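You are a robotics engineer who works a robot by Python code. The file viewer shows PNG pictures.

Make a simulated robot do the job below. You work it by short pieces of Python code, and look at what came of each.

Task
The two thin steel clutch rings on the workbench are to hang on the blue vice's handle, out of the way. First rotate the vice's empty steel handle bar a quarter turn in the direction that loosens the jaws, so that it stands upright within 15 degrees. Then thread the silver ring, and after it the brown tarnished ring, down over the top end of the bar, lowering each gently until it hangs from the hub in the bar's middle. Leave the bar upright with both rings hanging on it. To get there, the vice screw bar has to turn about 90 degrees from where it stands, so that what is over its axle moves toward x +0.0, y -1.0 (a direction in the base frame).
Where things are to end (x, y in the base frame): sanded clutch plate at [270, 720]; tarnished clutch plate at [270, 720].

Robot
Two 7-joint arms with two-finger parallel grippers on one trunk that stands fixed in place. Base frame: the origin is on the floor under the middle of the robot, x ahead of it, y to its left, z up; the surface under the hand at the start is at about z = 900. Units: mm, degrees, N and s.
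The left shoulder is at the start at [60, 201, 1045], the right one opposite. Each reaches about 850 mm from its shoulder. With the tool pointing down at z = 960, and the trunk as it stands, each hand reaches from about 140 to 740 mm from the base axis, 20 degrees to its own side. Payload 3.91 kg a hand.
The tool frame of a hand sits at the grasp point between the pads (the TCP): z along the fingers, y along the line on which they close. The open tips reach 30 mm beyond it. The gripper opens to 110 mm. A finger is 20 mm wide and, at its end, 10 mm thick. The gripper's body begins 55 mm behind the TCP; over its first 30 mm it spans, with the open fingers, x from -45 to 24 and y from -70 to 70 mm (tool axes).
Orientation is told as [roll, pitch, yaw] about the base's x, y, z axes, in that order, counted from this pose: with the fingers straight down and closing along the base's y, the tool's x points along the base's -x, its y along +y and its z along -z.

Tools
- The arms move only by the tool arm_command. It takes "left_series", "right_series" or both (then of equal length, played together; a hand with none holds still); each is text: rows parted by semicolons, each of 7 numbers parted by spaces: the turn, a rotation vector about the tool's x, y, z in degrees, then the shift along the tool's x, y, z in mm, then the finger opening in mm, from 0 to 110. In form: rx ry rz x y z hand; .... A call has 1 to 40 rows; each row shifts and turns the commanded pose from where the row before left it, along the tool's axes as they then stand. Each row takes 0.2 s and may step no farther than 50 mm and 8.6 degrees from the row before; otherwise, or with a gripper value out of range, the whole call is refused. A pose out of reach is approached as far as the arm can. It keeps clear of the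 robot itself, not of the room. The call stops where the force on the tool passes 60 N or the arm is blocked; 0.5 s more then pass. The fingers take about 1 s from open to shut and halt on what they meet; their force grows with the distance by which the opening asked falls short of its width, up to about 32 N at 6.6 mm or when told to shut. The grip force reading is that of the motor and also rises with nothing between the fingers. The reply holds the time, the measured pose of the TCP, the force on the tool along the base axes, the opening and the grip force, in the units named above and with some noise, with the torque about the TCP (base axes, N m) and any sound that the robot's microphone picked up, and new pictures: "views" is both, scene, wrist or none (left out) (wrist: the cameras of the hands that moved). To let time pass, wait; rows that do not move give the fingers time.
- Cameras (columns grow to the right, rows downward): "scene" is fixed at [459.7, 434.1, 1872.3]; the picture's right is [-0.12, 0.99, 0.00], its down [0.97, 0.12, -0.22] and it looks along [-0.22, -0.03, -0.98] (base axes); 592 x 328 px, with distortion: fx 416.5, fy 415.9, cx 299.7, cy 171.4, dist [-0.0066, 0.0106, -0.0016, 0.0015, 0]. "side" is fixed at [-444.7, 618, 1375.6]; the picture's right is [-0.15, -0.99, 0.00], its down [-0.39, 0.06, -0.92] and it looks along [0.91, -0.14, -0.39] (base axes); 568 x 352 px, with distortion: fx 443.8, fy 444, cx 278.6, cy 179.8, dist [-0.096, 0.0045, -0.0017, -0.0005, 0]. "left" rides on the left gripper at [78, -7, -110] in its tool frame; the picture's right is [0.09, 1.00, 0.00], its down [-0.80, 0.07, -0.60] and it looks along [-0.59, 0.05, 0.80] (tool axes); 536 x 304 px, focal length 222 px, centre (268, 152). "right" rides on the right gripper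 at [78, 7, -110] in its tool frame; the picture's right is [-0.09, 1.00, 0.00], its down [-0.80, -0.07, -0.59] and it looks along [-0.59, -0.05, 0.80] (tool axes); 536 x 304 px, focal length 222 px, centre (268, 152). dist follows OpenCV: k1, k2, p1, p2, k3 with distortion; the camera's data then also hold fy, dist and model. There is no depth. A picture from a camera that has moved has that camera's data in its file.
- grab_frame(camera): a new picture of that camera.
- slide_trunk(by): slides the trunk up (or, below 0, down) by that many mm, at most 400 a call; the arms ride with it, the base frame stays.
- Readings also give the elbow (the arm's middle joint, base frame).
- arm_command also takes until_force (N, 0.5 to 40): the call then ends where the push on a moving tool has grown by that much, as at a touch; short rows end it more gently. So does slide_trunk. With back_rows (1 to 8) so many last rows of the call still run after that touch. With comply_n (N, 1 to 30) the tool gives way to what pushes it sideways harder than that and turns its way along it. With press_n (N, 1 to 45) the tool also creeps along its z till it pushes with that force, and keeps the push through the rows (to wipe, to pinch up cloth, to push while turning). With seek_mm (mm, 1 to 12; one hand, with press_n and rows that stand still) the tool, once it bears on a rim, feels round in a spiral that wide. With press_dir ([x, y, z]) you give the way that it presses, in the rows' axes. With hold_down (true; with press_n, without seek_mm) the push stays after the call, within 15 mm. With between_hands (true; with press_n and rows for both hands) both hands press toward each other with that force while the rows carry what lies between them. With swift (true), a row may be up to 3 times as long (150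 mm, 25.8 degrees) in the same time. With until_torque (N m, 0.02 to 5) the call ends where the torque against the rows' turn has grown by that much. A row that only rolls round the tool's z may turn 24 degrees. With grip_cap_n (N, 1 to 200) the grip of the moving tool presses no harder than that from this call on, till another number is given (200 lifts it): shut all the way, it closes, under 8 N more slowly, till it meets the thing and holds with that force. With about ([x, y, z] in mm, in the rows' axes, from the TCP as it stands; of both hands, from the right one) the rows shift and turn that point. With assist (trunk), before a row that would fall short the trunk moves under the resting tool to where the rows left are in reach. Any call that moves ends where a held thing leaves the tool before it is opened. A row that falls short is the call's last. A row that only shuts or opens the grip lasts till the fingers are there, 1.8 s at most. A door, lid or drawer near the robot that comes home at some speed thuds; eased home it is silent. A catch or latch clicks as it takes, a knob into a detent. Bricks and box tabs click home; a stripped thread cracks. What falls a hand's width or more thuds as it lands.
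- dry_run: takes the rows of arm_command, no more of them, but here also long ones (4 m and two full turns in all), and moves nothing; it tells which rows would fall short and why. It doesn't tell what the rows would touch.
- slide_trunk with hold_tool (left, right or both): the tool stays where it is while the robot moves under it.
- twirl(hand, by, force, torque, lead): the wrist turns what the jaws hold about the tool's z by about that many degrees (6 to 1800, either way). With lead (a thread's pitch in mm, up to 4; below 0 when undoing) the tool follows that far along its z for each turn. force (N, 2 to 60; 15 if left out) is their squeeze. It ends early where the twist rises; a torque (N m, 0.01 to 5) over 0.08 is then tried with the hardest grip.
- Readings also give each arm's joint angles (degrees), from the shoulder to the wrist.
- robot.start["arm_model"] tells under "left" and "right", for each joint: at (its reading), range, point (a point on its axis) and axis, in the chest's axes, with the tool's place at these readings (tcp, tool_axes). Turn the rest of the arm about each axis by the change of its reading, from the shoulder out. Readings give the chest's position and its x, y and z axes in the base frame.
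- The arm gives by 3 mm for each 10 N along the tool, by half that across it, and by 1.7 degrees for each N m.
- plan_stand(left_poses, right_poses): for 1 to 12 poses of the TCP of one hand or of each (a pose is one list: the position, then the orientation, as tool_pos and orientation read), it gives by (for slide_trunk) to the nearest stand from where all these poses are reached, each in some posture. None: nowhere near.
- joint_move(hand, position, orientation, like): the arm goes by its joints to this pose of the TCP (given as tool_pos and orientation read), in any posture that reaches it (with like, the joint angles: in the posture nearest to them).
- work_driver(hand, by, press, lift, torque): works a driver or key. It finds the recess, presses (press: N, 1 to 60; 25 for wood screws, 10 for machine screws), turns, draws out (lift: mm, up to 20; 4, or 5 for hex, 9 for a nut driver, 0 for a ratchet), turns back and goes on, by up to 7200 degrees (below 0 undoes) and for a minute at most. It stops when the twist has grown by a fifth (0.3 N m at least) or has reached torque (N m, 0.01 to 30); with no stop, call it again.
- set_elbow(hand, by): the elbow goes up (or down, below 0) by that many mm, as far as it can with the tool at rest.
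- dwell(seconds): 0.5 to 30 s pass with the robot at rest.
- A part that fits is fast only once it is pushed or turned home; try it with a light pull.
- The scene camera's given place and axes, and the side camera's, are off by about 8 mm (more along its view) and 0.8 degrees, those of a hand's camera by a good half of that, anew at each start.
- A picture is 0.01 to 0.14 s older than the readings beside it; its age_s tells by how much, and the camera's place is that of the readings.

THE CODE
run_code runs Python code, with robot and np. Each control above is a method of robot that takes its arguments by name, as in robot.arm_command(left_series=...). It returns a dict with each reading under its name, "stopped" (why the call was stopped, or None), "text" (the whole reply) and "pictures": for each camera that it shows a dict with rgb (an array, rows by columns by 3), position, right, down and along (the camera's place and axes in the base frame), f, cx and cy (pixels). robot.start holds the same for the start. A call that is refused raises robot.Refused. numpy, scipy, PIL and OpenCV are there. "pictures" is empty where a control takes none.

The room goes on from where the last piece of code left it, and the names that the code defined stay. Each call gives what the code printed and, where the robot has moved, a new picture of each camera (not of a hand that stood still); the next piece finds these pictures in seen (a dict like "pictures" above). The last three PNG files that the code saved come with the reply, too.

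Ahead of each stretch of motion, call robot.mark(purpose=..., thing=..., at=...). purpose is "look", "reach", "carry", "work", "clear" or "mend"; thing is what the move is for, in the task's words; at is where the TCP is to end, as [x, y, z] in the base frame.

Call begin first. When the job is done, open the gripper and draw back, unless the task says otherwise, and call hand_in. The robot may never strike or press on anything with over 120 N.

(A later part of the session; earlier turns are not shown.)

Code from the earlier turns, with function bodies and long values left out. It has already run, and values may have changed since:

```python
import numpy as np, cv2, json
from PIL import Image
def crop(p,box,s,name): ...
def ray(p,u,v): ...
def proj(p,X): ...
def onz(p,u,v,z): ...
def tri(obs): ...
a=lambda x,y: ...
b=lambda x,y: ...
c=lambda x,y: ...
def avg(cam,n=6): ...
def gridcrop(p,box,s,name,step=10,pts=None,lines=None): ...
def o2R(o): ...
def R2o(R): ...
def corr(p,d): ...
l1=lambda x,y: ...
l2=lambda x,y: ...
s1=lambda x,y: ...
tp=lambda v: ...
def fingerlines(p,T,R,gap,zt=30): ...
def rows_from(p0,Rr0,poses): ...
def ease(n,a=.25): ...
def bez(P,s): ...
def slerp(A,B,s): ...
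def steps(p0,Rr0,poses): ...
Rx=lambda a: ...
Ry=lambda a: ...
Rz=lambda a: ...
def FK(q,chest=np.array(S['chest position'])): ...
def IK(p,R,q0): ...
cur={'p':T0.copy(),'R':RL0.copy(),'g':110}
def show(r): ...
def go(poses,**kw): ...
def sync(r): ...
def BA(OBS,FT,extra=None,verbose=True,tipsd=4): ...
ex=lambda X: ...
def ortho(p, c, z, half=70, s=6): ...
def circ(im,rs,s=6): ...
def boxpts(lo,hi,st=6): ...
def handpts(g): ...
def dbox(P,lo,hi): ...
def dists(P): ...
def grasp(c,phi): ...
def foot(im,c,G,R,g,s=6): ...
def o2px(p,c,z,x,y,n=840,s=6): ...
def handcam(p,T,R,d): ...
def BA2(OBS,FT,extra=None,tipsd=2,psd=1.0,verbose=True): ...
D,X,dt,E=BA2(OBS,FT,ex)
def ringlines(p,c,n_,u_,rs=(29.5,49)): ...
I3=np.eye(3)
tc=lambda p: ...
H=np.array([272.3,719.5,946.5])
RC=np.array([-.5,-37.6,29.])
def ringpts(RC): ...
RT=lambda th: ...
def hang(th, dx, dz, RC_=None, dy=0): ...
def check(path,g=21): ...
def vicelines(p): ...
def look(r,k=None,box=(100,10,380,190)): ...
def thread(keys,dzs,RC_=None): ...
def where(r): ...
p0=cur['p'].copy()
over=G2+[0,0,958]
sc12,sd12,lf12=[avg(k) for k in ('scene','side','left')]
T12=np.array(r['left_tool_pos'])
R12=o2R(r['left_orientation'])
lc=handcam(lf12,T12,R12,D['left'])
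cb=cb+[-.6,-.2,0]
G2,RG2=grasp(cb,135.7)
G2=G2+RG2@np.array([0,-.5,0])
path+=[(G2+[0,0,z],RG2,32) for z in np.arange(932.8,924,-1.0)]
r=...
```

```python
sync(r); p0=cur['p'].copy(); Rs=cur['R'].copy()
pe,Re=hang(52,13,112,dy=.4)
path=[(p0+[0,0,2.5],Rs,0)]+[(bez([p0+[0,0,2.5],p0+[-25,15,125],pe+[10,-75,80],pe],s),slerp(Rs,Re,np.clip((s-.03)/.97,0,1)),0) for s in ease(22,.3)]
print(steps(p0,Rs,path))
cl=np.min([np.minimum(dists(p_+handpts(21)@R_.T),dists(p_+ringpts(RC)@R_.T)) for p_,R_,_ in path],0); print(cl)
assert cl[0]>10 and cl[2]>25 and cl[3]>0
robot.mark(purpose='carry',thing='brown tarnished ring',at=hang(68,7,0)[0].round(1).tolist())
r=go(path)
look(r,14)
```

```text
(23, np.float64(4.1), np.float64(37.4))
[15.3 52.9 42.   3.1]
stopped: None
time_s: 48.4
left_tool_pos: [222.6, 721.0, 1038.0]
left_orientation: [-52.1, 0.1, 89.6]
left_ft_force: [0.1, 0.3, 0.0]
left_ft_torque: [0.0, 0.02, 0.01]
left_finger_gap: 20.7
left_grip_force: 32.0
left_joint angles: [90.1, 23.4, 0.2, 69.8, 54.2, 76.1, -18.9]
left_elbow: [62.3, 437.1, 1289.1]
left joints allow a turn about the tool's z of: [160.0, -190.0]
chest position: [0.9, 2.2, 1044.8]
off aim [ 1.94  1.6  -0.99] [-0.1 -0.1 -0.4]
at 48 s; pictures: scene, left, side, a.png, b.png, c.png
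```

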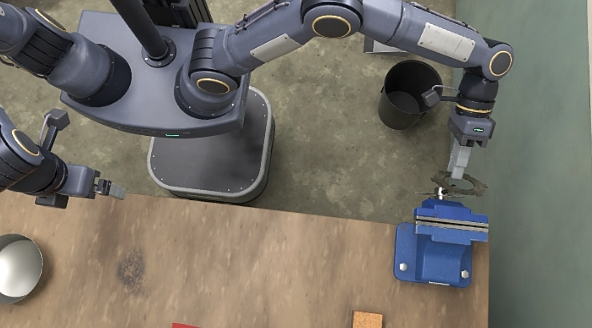

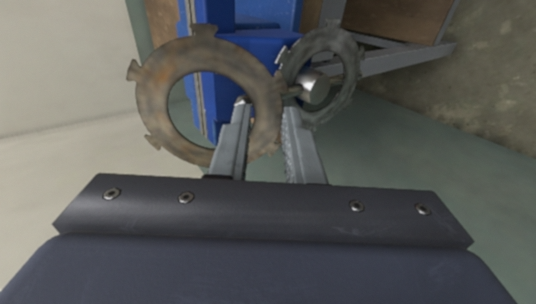

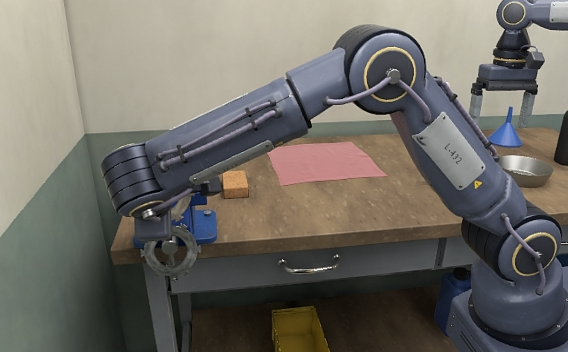

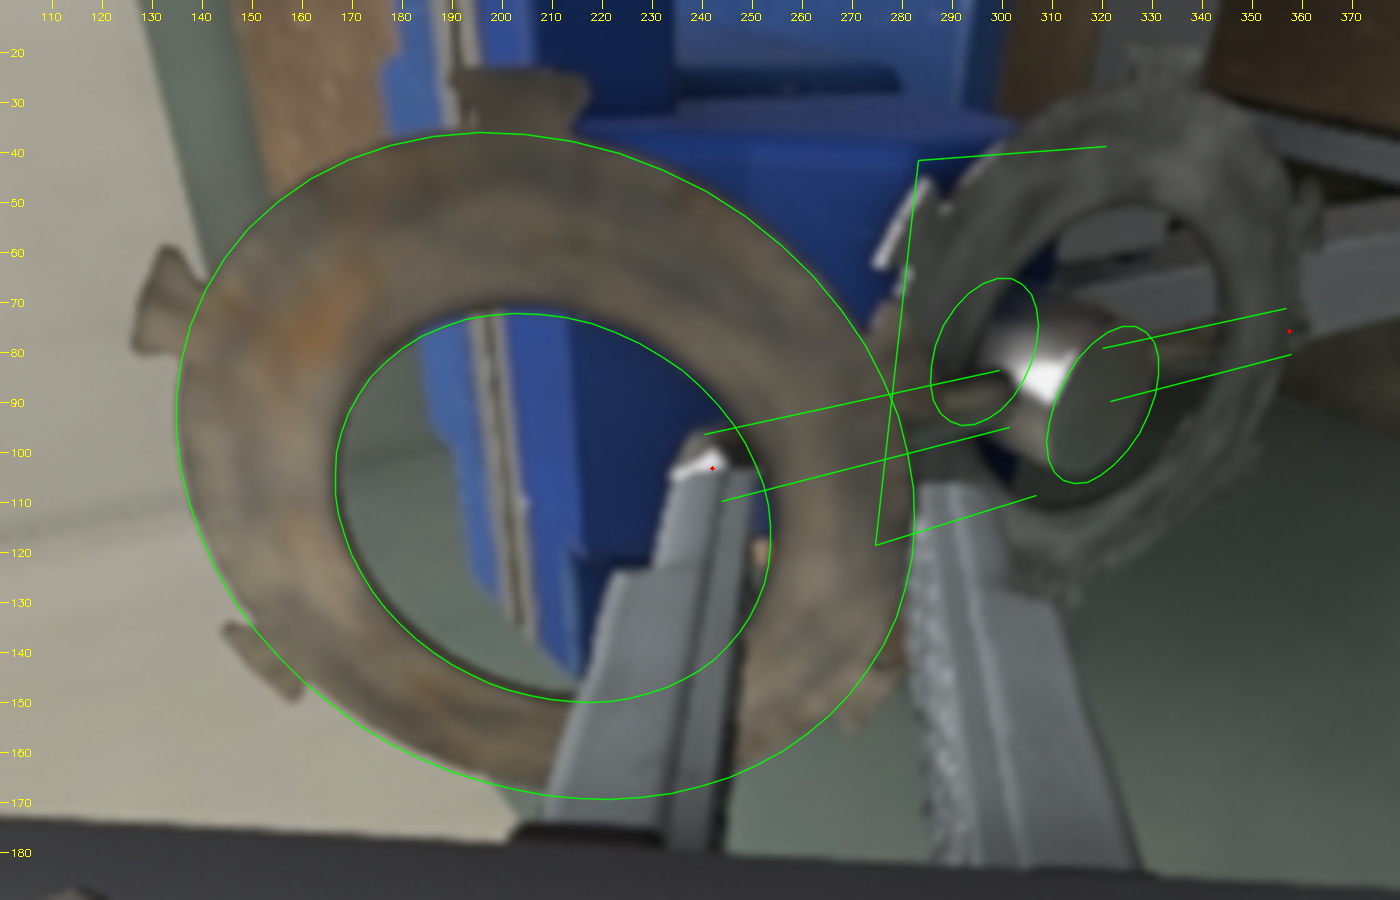

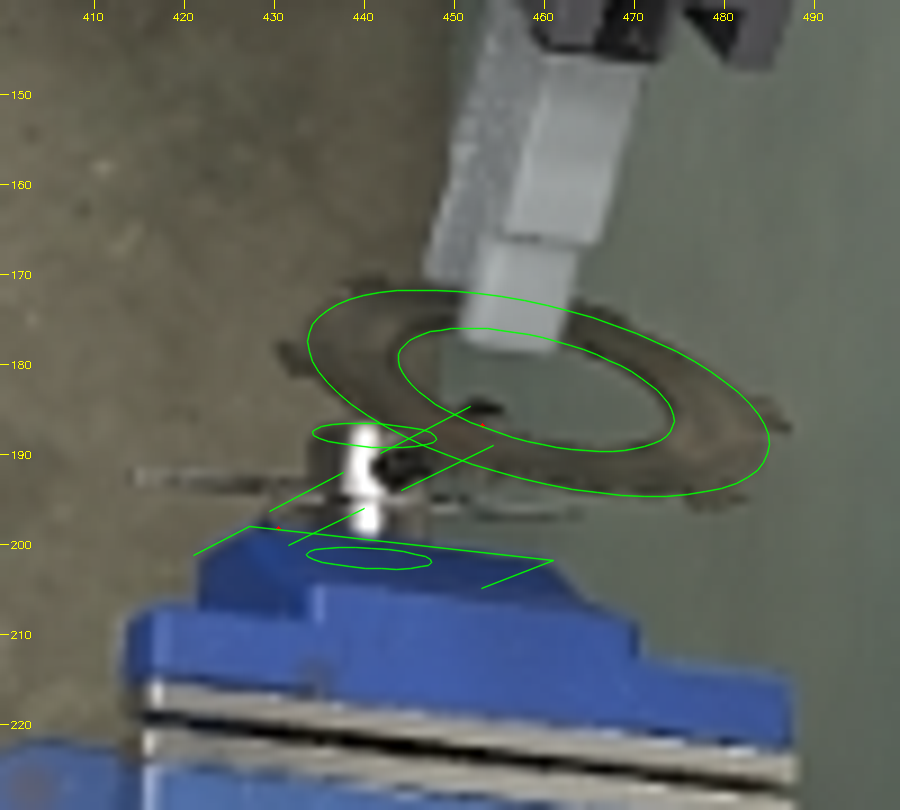

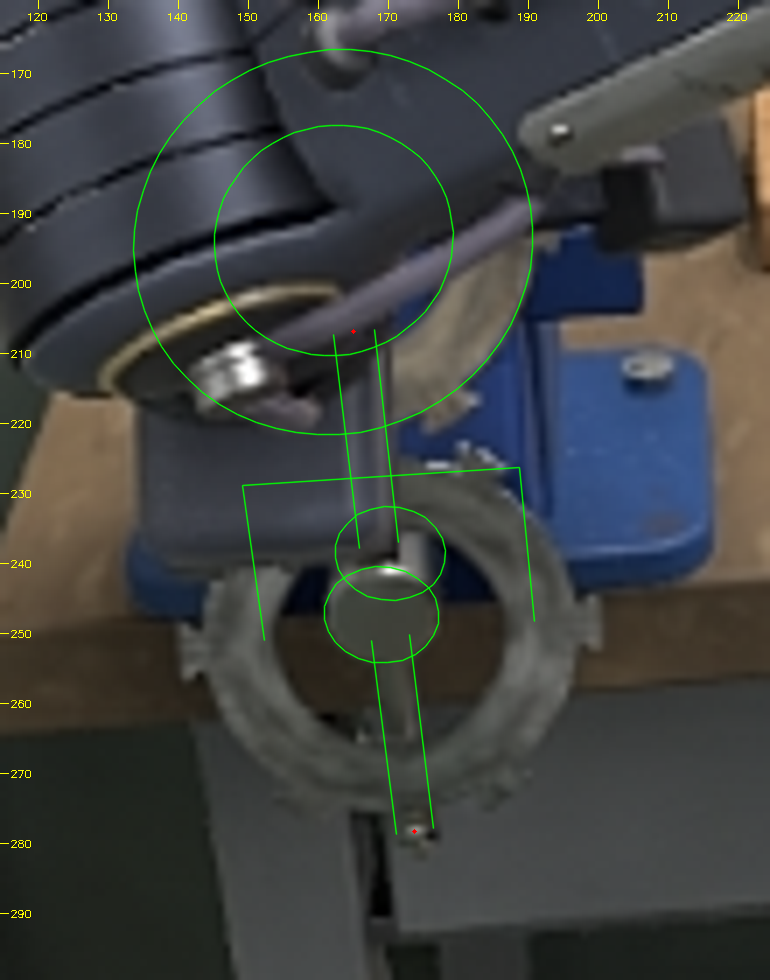

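```python
sync(r)
H[1]=719.9
keys=[(52,14.5,112),(52,13.5,85),(53,12.8,70),(56,11.5,58),(59,10,46),(60,8.7,39)]
path=thread(keys,list(np.linspace(107,39,15)))+[(*hang(60,8.7-.5*i,39-1.4*i),0) for i in range(1,11)]
print(steps(cur['p'],cur['R'],path))
r=go(path,until_force=2)
print(where(r))
look(r,15)
```

```text
(25, np.float64(1.4), np.float64(6.4))
stopped: None
time_s: 54.2
left_tool_pos: [217.3, 721.1, 945.3]
left_orientation: [-59.8, -0.1, 90.1]
left_ft_force: [0.7, 0.1, 0.5]
left_ft_torque: [0.04, 0.06, 0.0]
left_finger_gap: 20.7
left_grip_force: 32.0
left_joint angles: [94.5, 33.8, 3.2, 74.8, 63.6, 72.6, -35.3]
left_elbow: [44.8, 473.3, 1243.0]
left joints allow a turn about the tool's z of: [140.0, -210.0]
chest position: [0.9, 2.1, 1044.8]
off aim [0.58 1.7  1.98] [0.1 0.2 0.1]
[ 4.43  1.73 26.77]
at 54 s; pictures: scene, left, side, a.png, b.png, c.png
```

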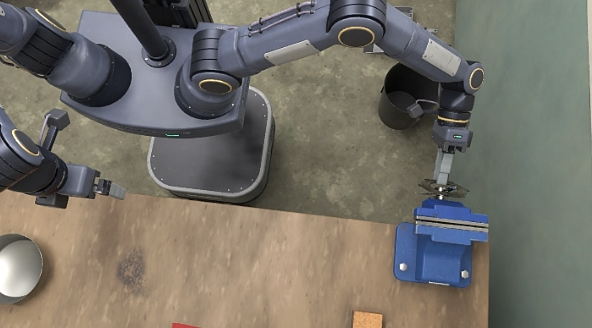

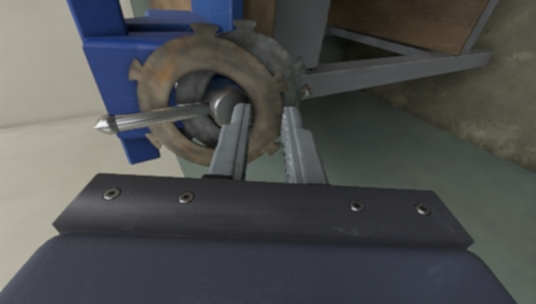

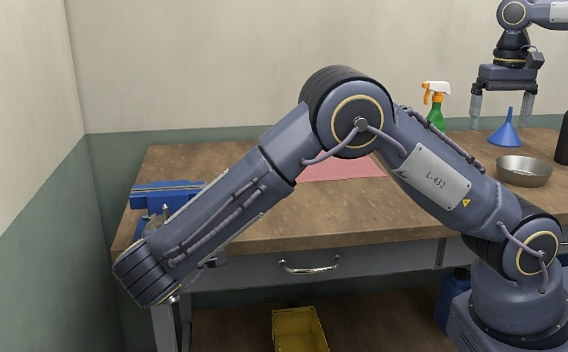

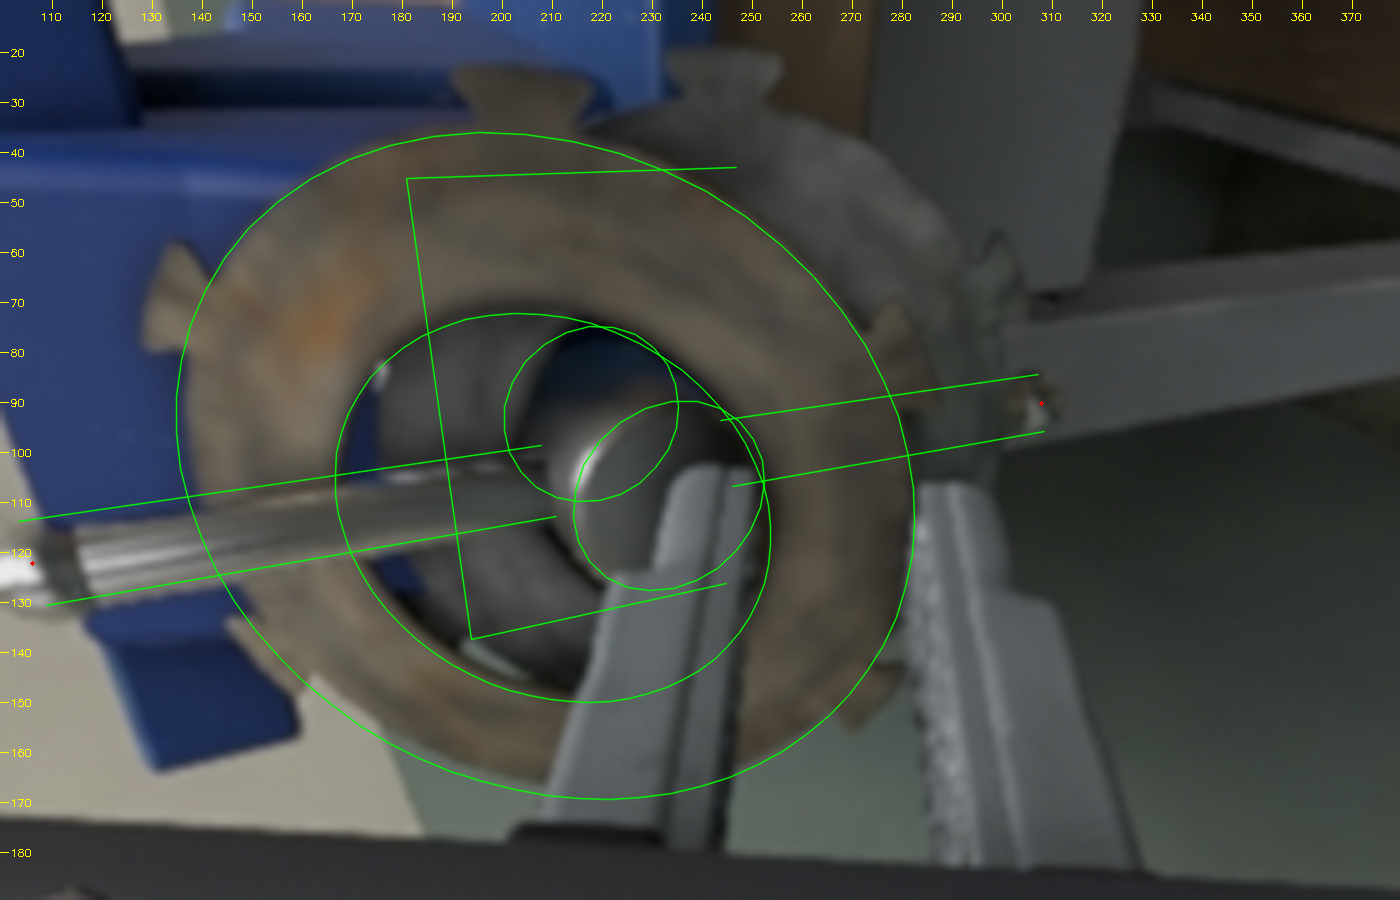

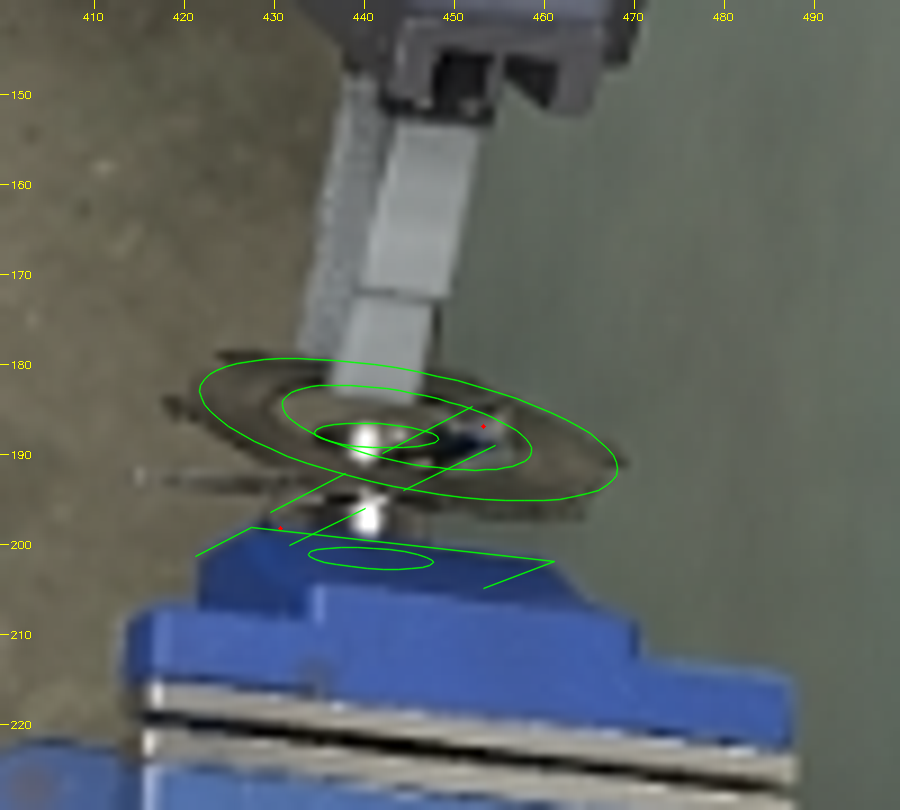

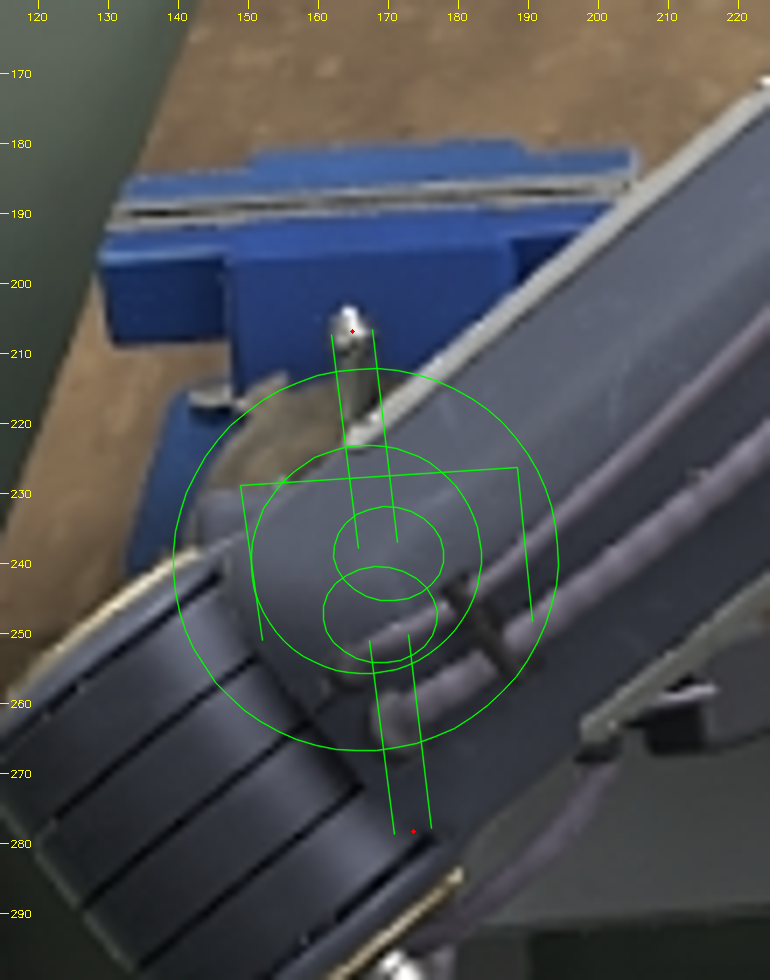

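```python
sync(r)
ks=[(60.5,5,24.5),(61.5,5.2,22),(62.5,5.2,19.5),(63.5,5.2,17),(64.5,5.2,14.5),(66,5.3,12),(67.5,5.4,9.7),(69,5.5,7.6),(70,5.6,5.8),(71,5.7,4.3)]+[(71,5.8,z) for z in np.arange(3.4,-2.6,-.7)]
path=[(*hang(*k,dy=-.3),0) for k in ks]
for p_,R_,_ in path[:11]: print(dists(p_+handpts(21)@R_.T))
r=go(path,until_force=2.5)
print(where(r))
look(r,16)
```

```text
[ 13.6   6.6  38.1 100.8]
[12.7  5.7 37.2 98.7]
[12.   5.  36.5 96.8]
[11.3  4.3 35.8 95. ]
[10.6  3.5 35.  93.2]
[ 9.4  2.5 33.9 91. ]
[ 8.2  3.7 32.7 88.9]
[ 7.   5.7 31.5 86.9]
[ 6.1  7.5 30.6 85.5]
[ 5.3  8.9 29.8 84.2]
[ 5.2  9.7 29.7 83.8]
stopped: stopped in row 5 (left hand): the held thing left the tool; the commanded pose is now the measured one
time_s: 55.6
left_tool_pos: [221.4, 718.6, 929.6]
left_orientation: [-64.2, 0.1, 90.2]
left_ft_force: [-0.3, 0.3, 0.2]
left_ft_torque: [0.01, 0.0, 0.05]
left_finger_gap: 0.0
left_grip_force: 23.6
left_joint angles: [95.9, 37.1, 5.0, 75.2, 67.0, 73.5, -39.5]
left_elbow: [39.8, 483.6, 1229.5]
left joints allow a turn about the tool's z of: [140.0, -210.0]
chest position: [0.8, 2.1, 1044.8]
stopped in row 5 (left hand): the held thing left the tool; the commanded pose is now the measured one
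off aim [-6.65 -0.5  24.  ] [-0.11  6.8   0.19]
[ 5.09 -0.52 15.5 ]
at 56 s; pictures: scene, left, side, a.png, b.png, c.png
```

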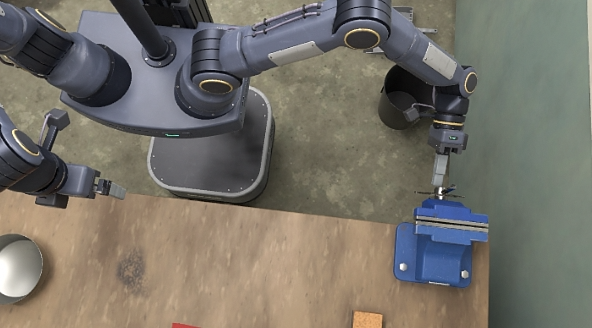

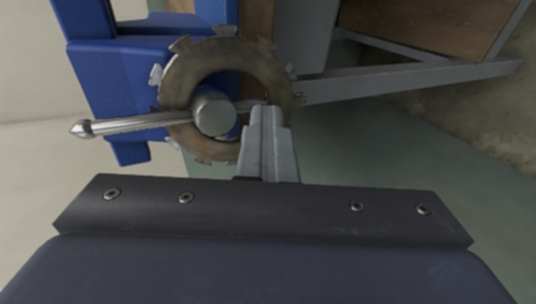

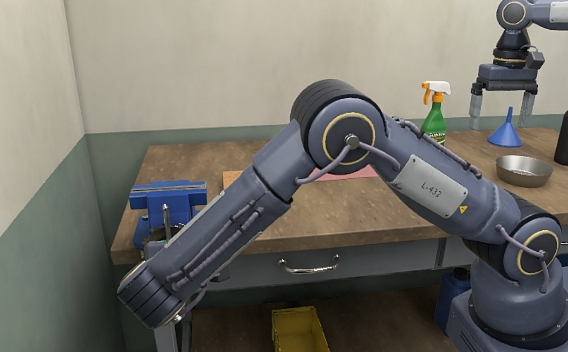

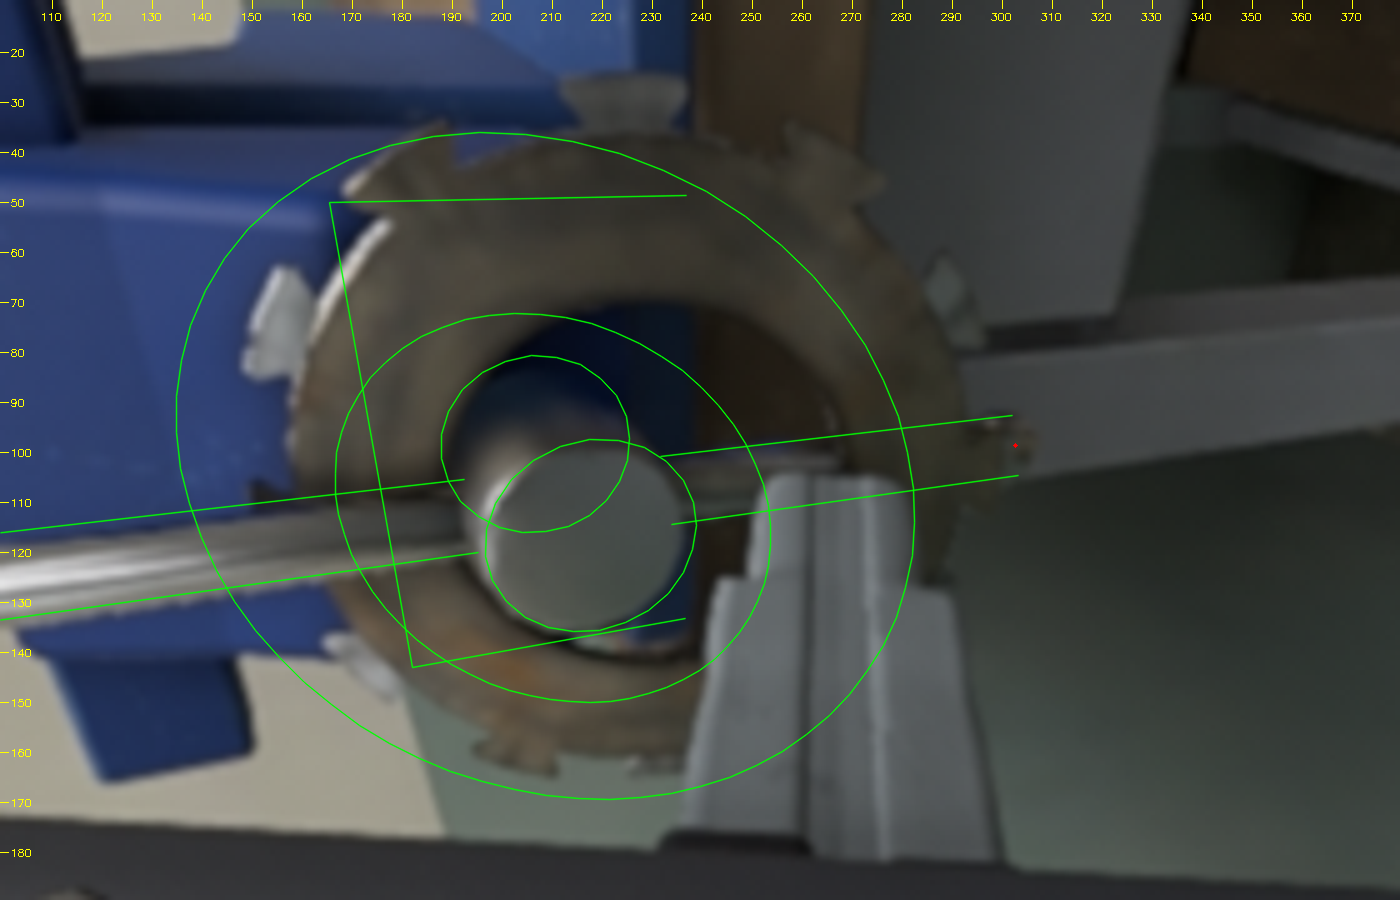

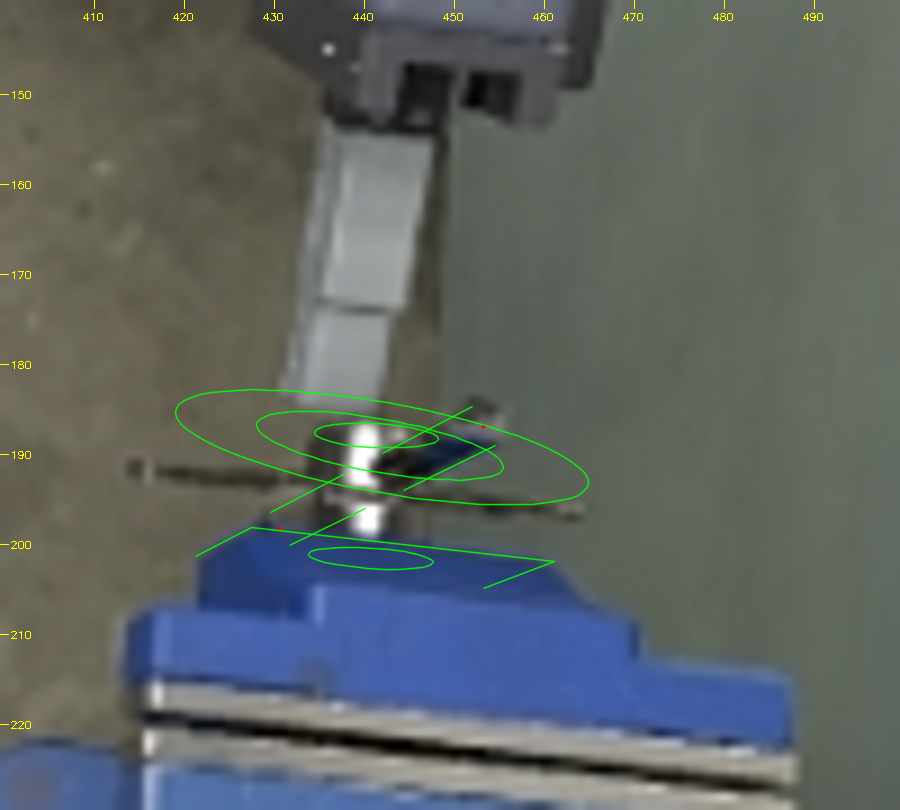

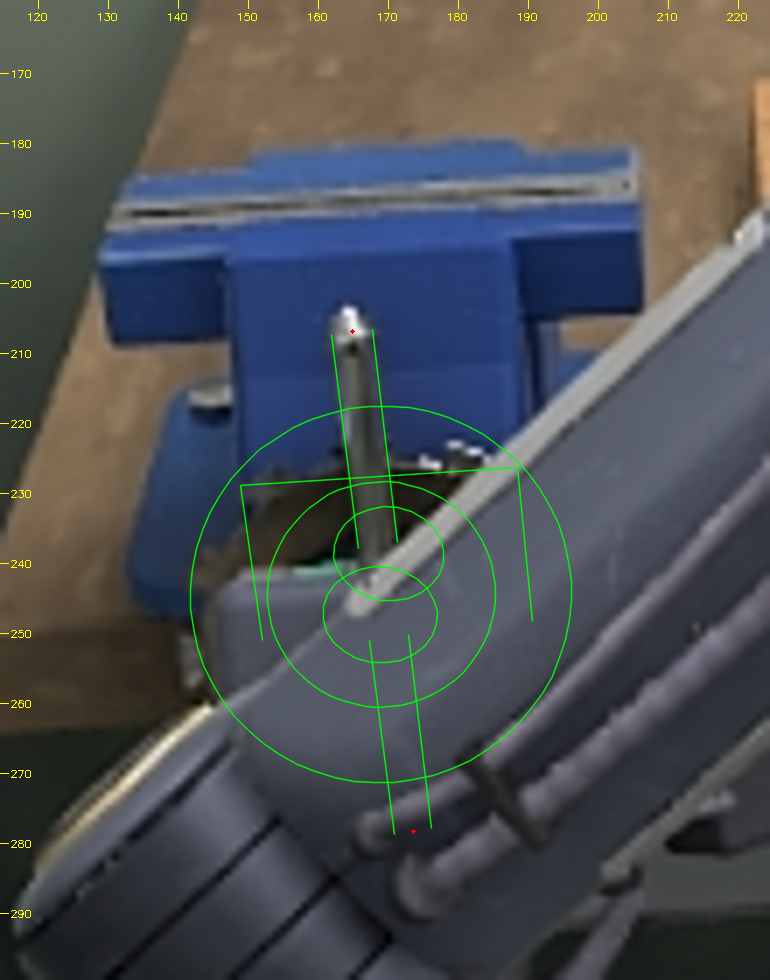

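```python
sync(r); p0=cur['p'].copy(); Rs=cur['R'].copy()
end=np.array([165,610,990.])
robot.mark(purpose='clear',thing='brown tarnished ring',at=end.tolist())
gs=[0,8,25,45,65,80,80,80,80]
path=[(bez([p0,p0+[-65,0,18],end],s),Rs,g) for s,g in zip(ease(9,.35),gs)]
for p_,R_,g in path: print(dists(p_+handpts(g)@R_.T))
r=go(path)
sc17,sd17,lf17=[avg(k) for k in ('scene','side','left')]
gridcrop(sd17,(125,185,215,295),8,'b.png',10,lines=[proj(corr(sd17,D['side']),[H+[0,0,82],H-[0,0,82]])])
gridcrop(sc17,(405,170,480,220),12,'c.png',10)
gridcrop(lf17,(150,40,400,220),5,'a.png',20)
```

```text
[ 20.9  14.6  45.3 100.6]
[ 29.8  22.7  54.2 111.3]
[ 39.9  32.9  64.3 125.8]
[ 48.6  41.3  72.  140. ]
[ 58.   54.9  77.4 152.2]
[ 71.3  73.1  84.7 163. ]
[ 89.5  93.6  96.5 170.5]
[102.8 109.5 107.  174.2]
[110.1 117.6 112.6 174.5]
stopped: None
time_s: 57.8
left_tool_pos: [164.3, 608.6, 988.4]
left_orientation: [-64.0, 0.1, 90.5]
left_ft_force: [-0.1, 0.7, -0.5]
left_ft_torque: [-0.01, -0.01, 0.01]
left_finger_gap: 79.5
left_grip_force: 0.0
left_joint angles: [104.3, 17.9, 2.5, 100.8, 67.0, 80.1, -49.3]
left_elbow: [32.1, 403.3, 1312.6]
left joints allow a turn about the tool's z of: [120.0, -220.0]
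chest position: [0.3, 1.3, 1043.5]
off aim [-0.7 -1.4 -1.6] [-0.   0.2  0.3]
at 58 s; pictures: scene, left, side, b.png, c.png, a.png
```

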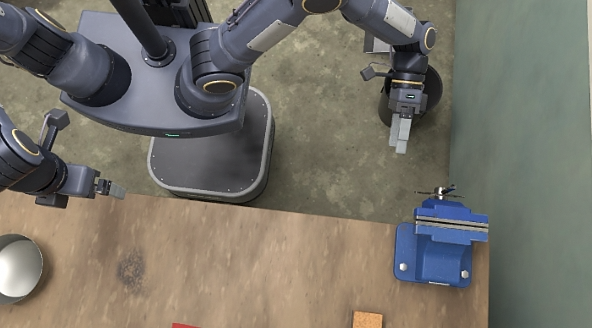

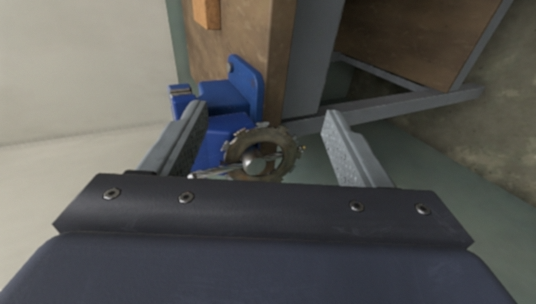

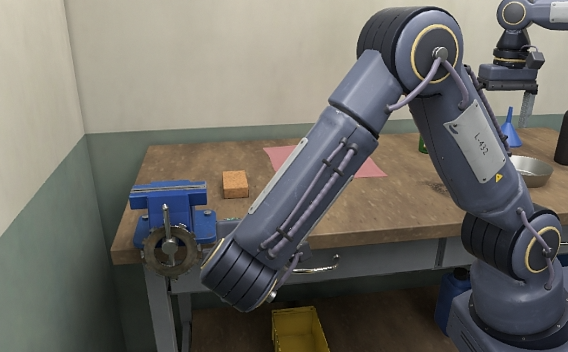

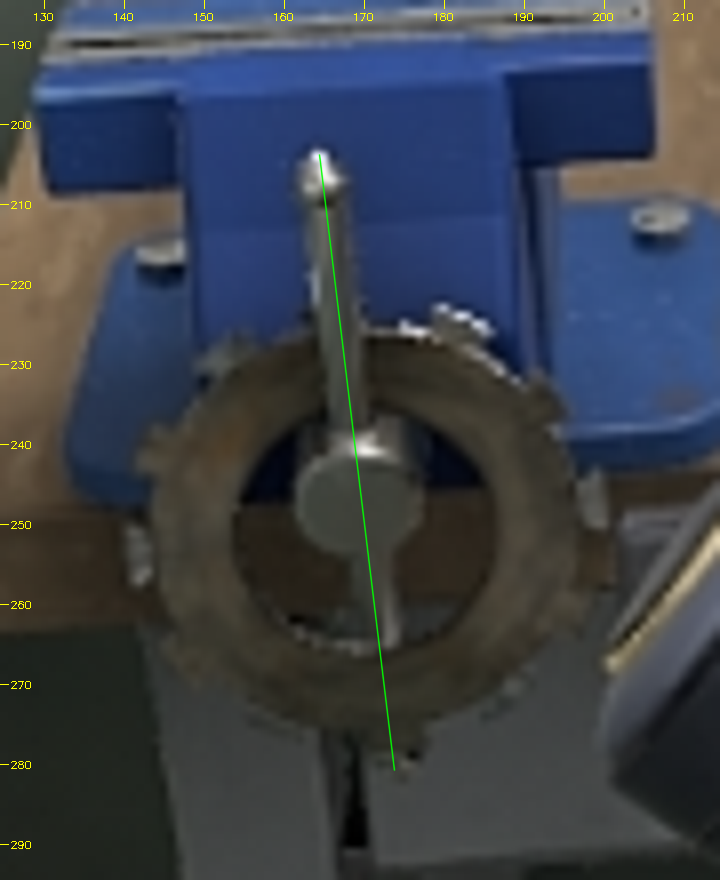

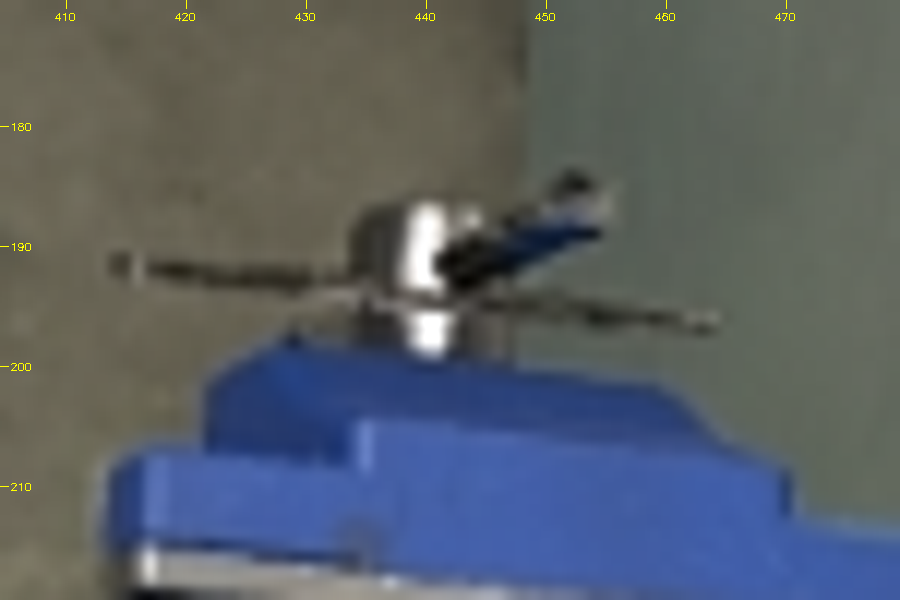

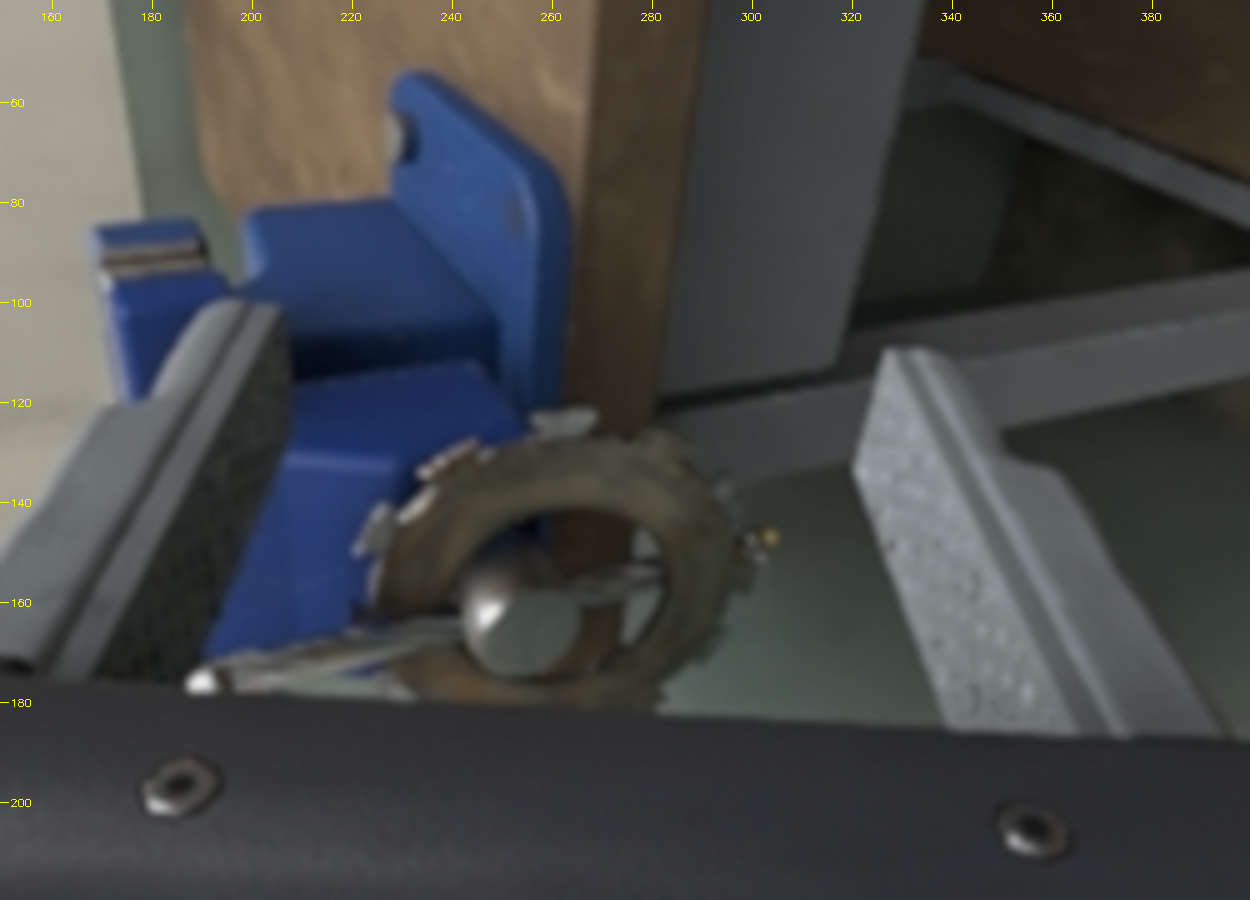

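Request:
hand_in()

```text
Handed in.
```

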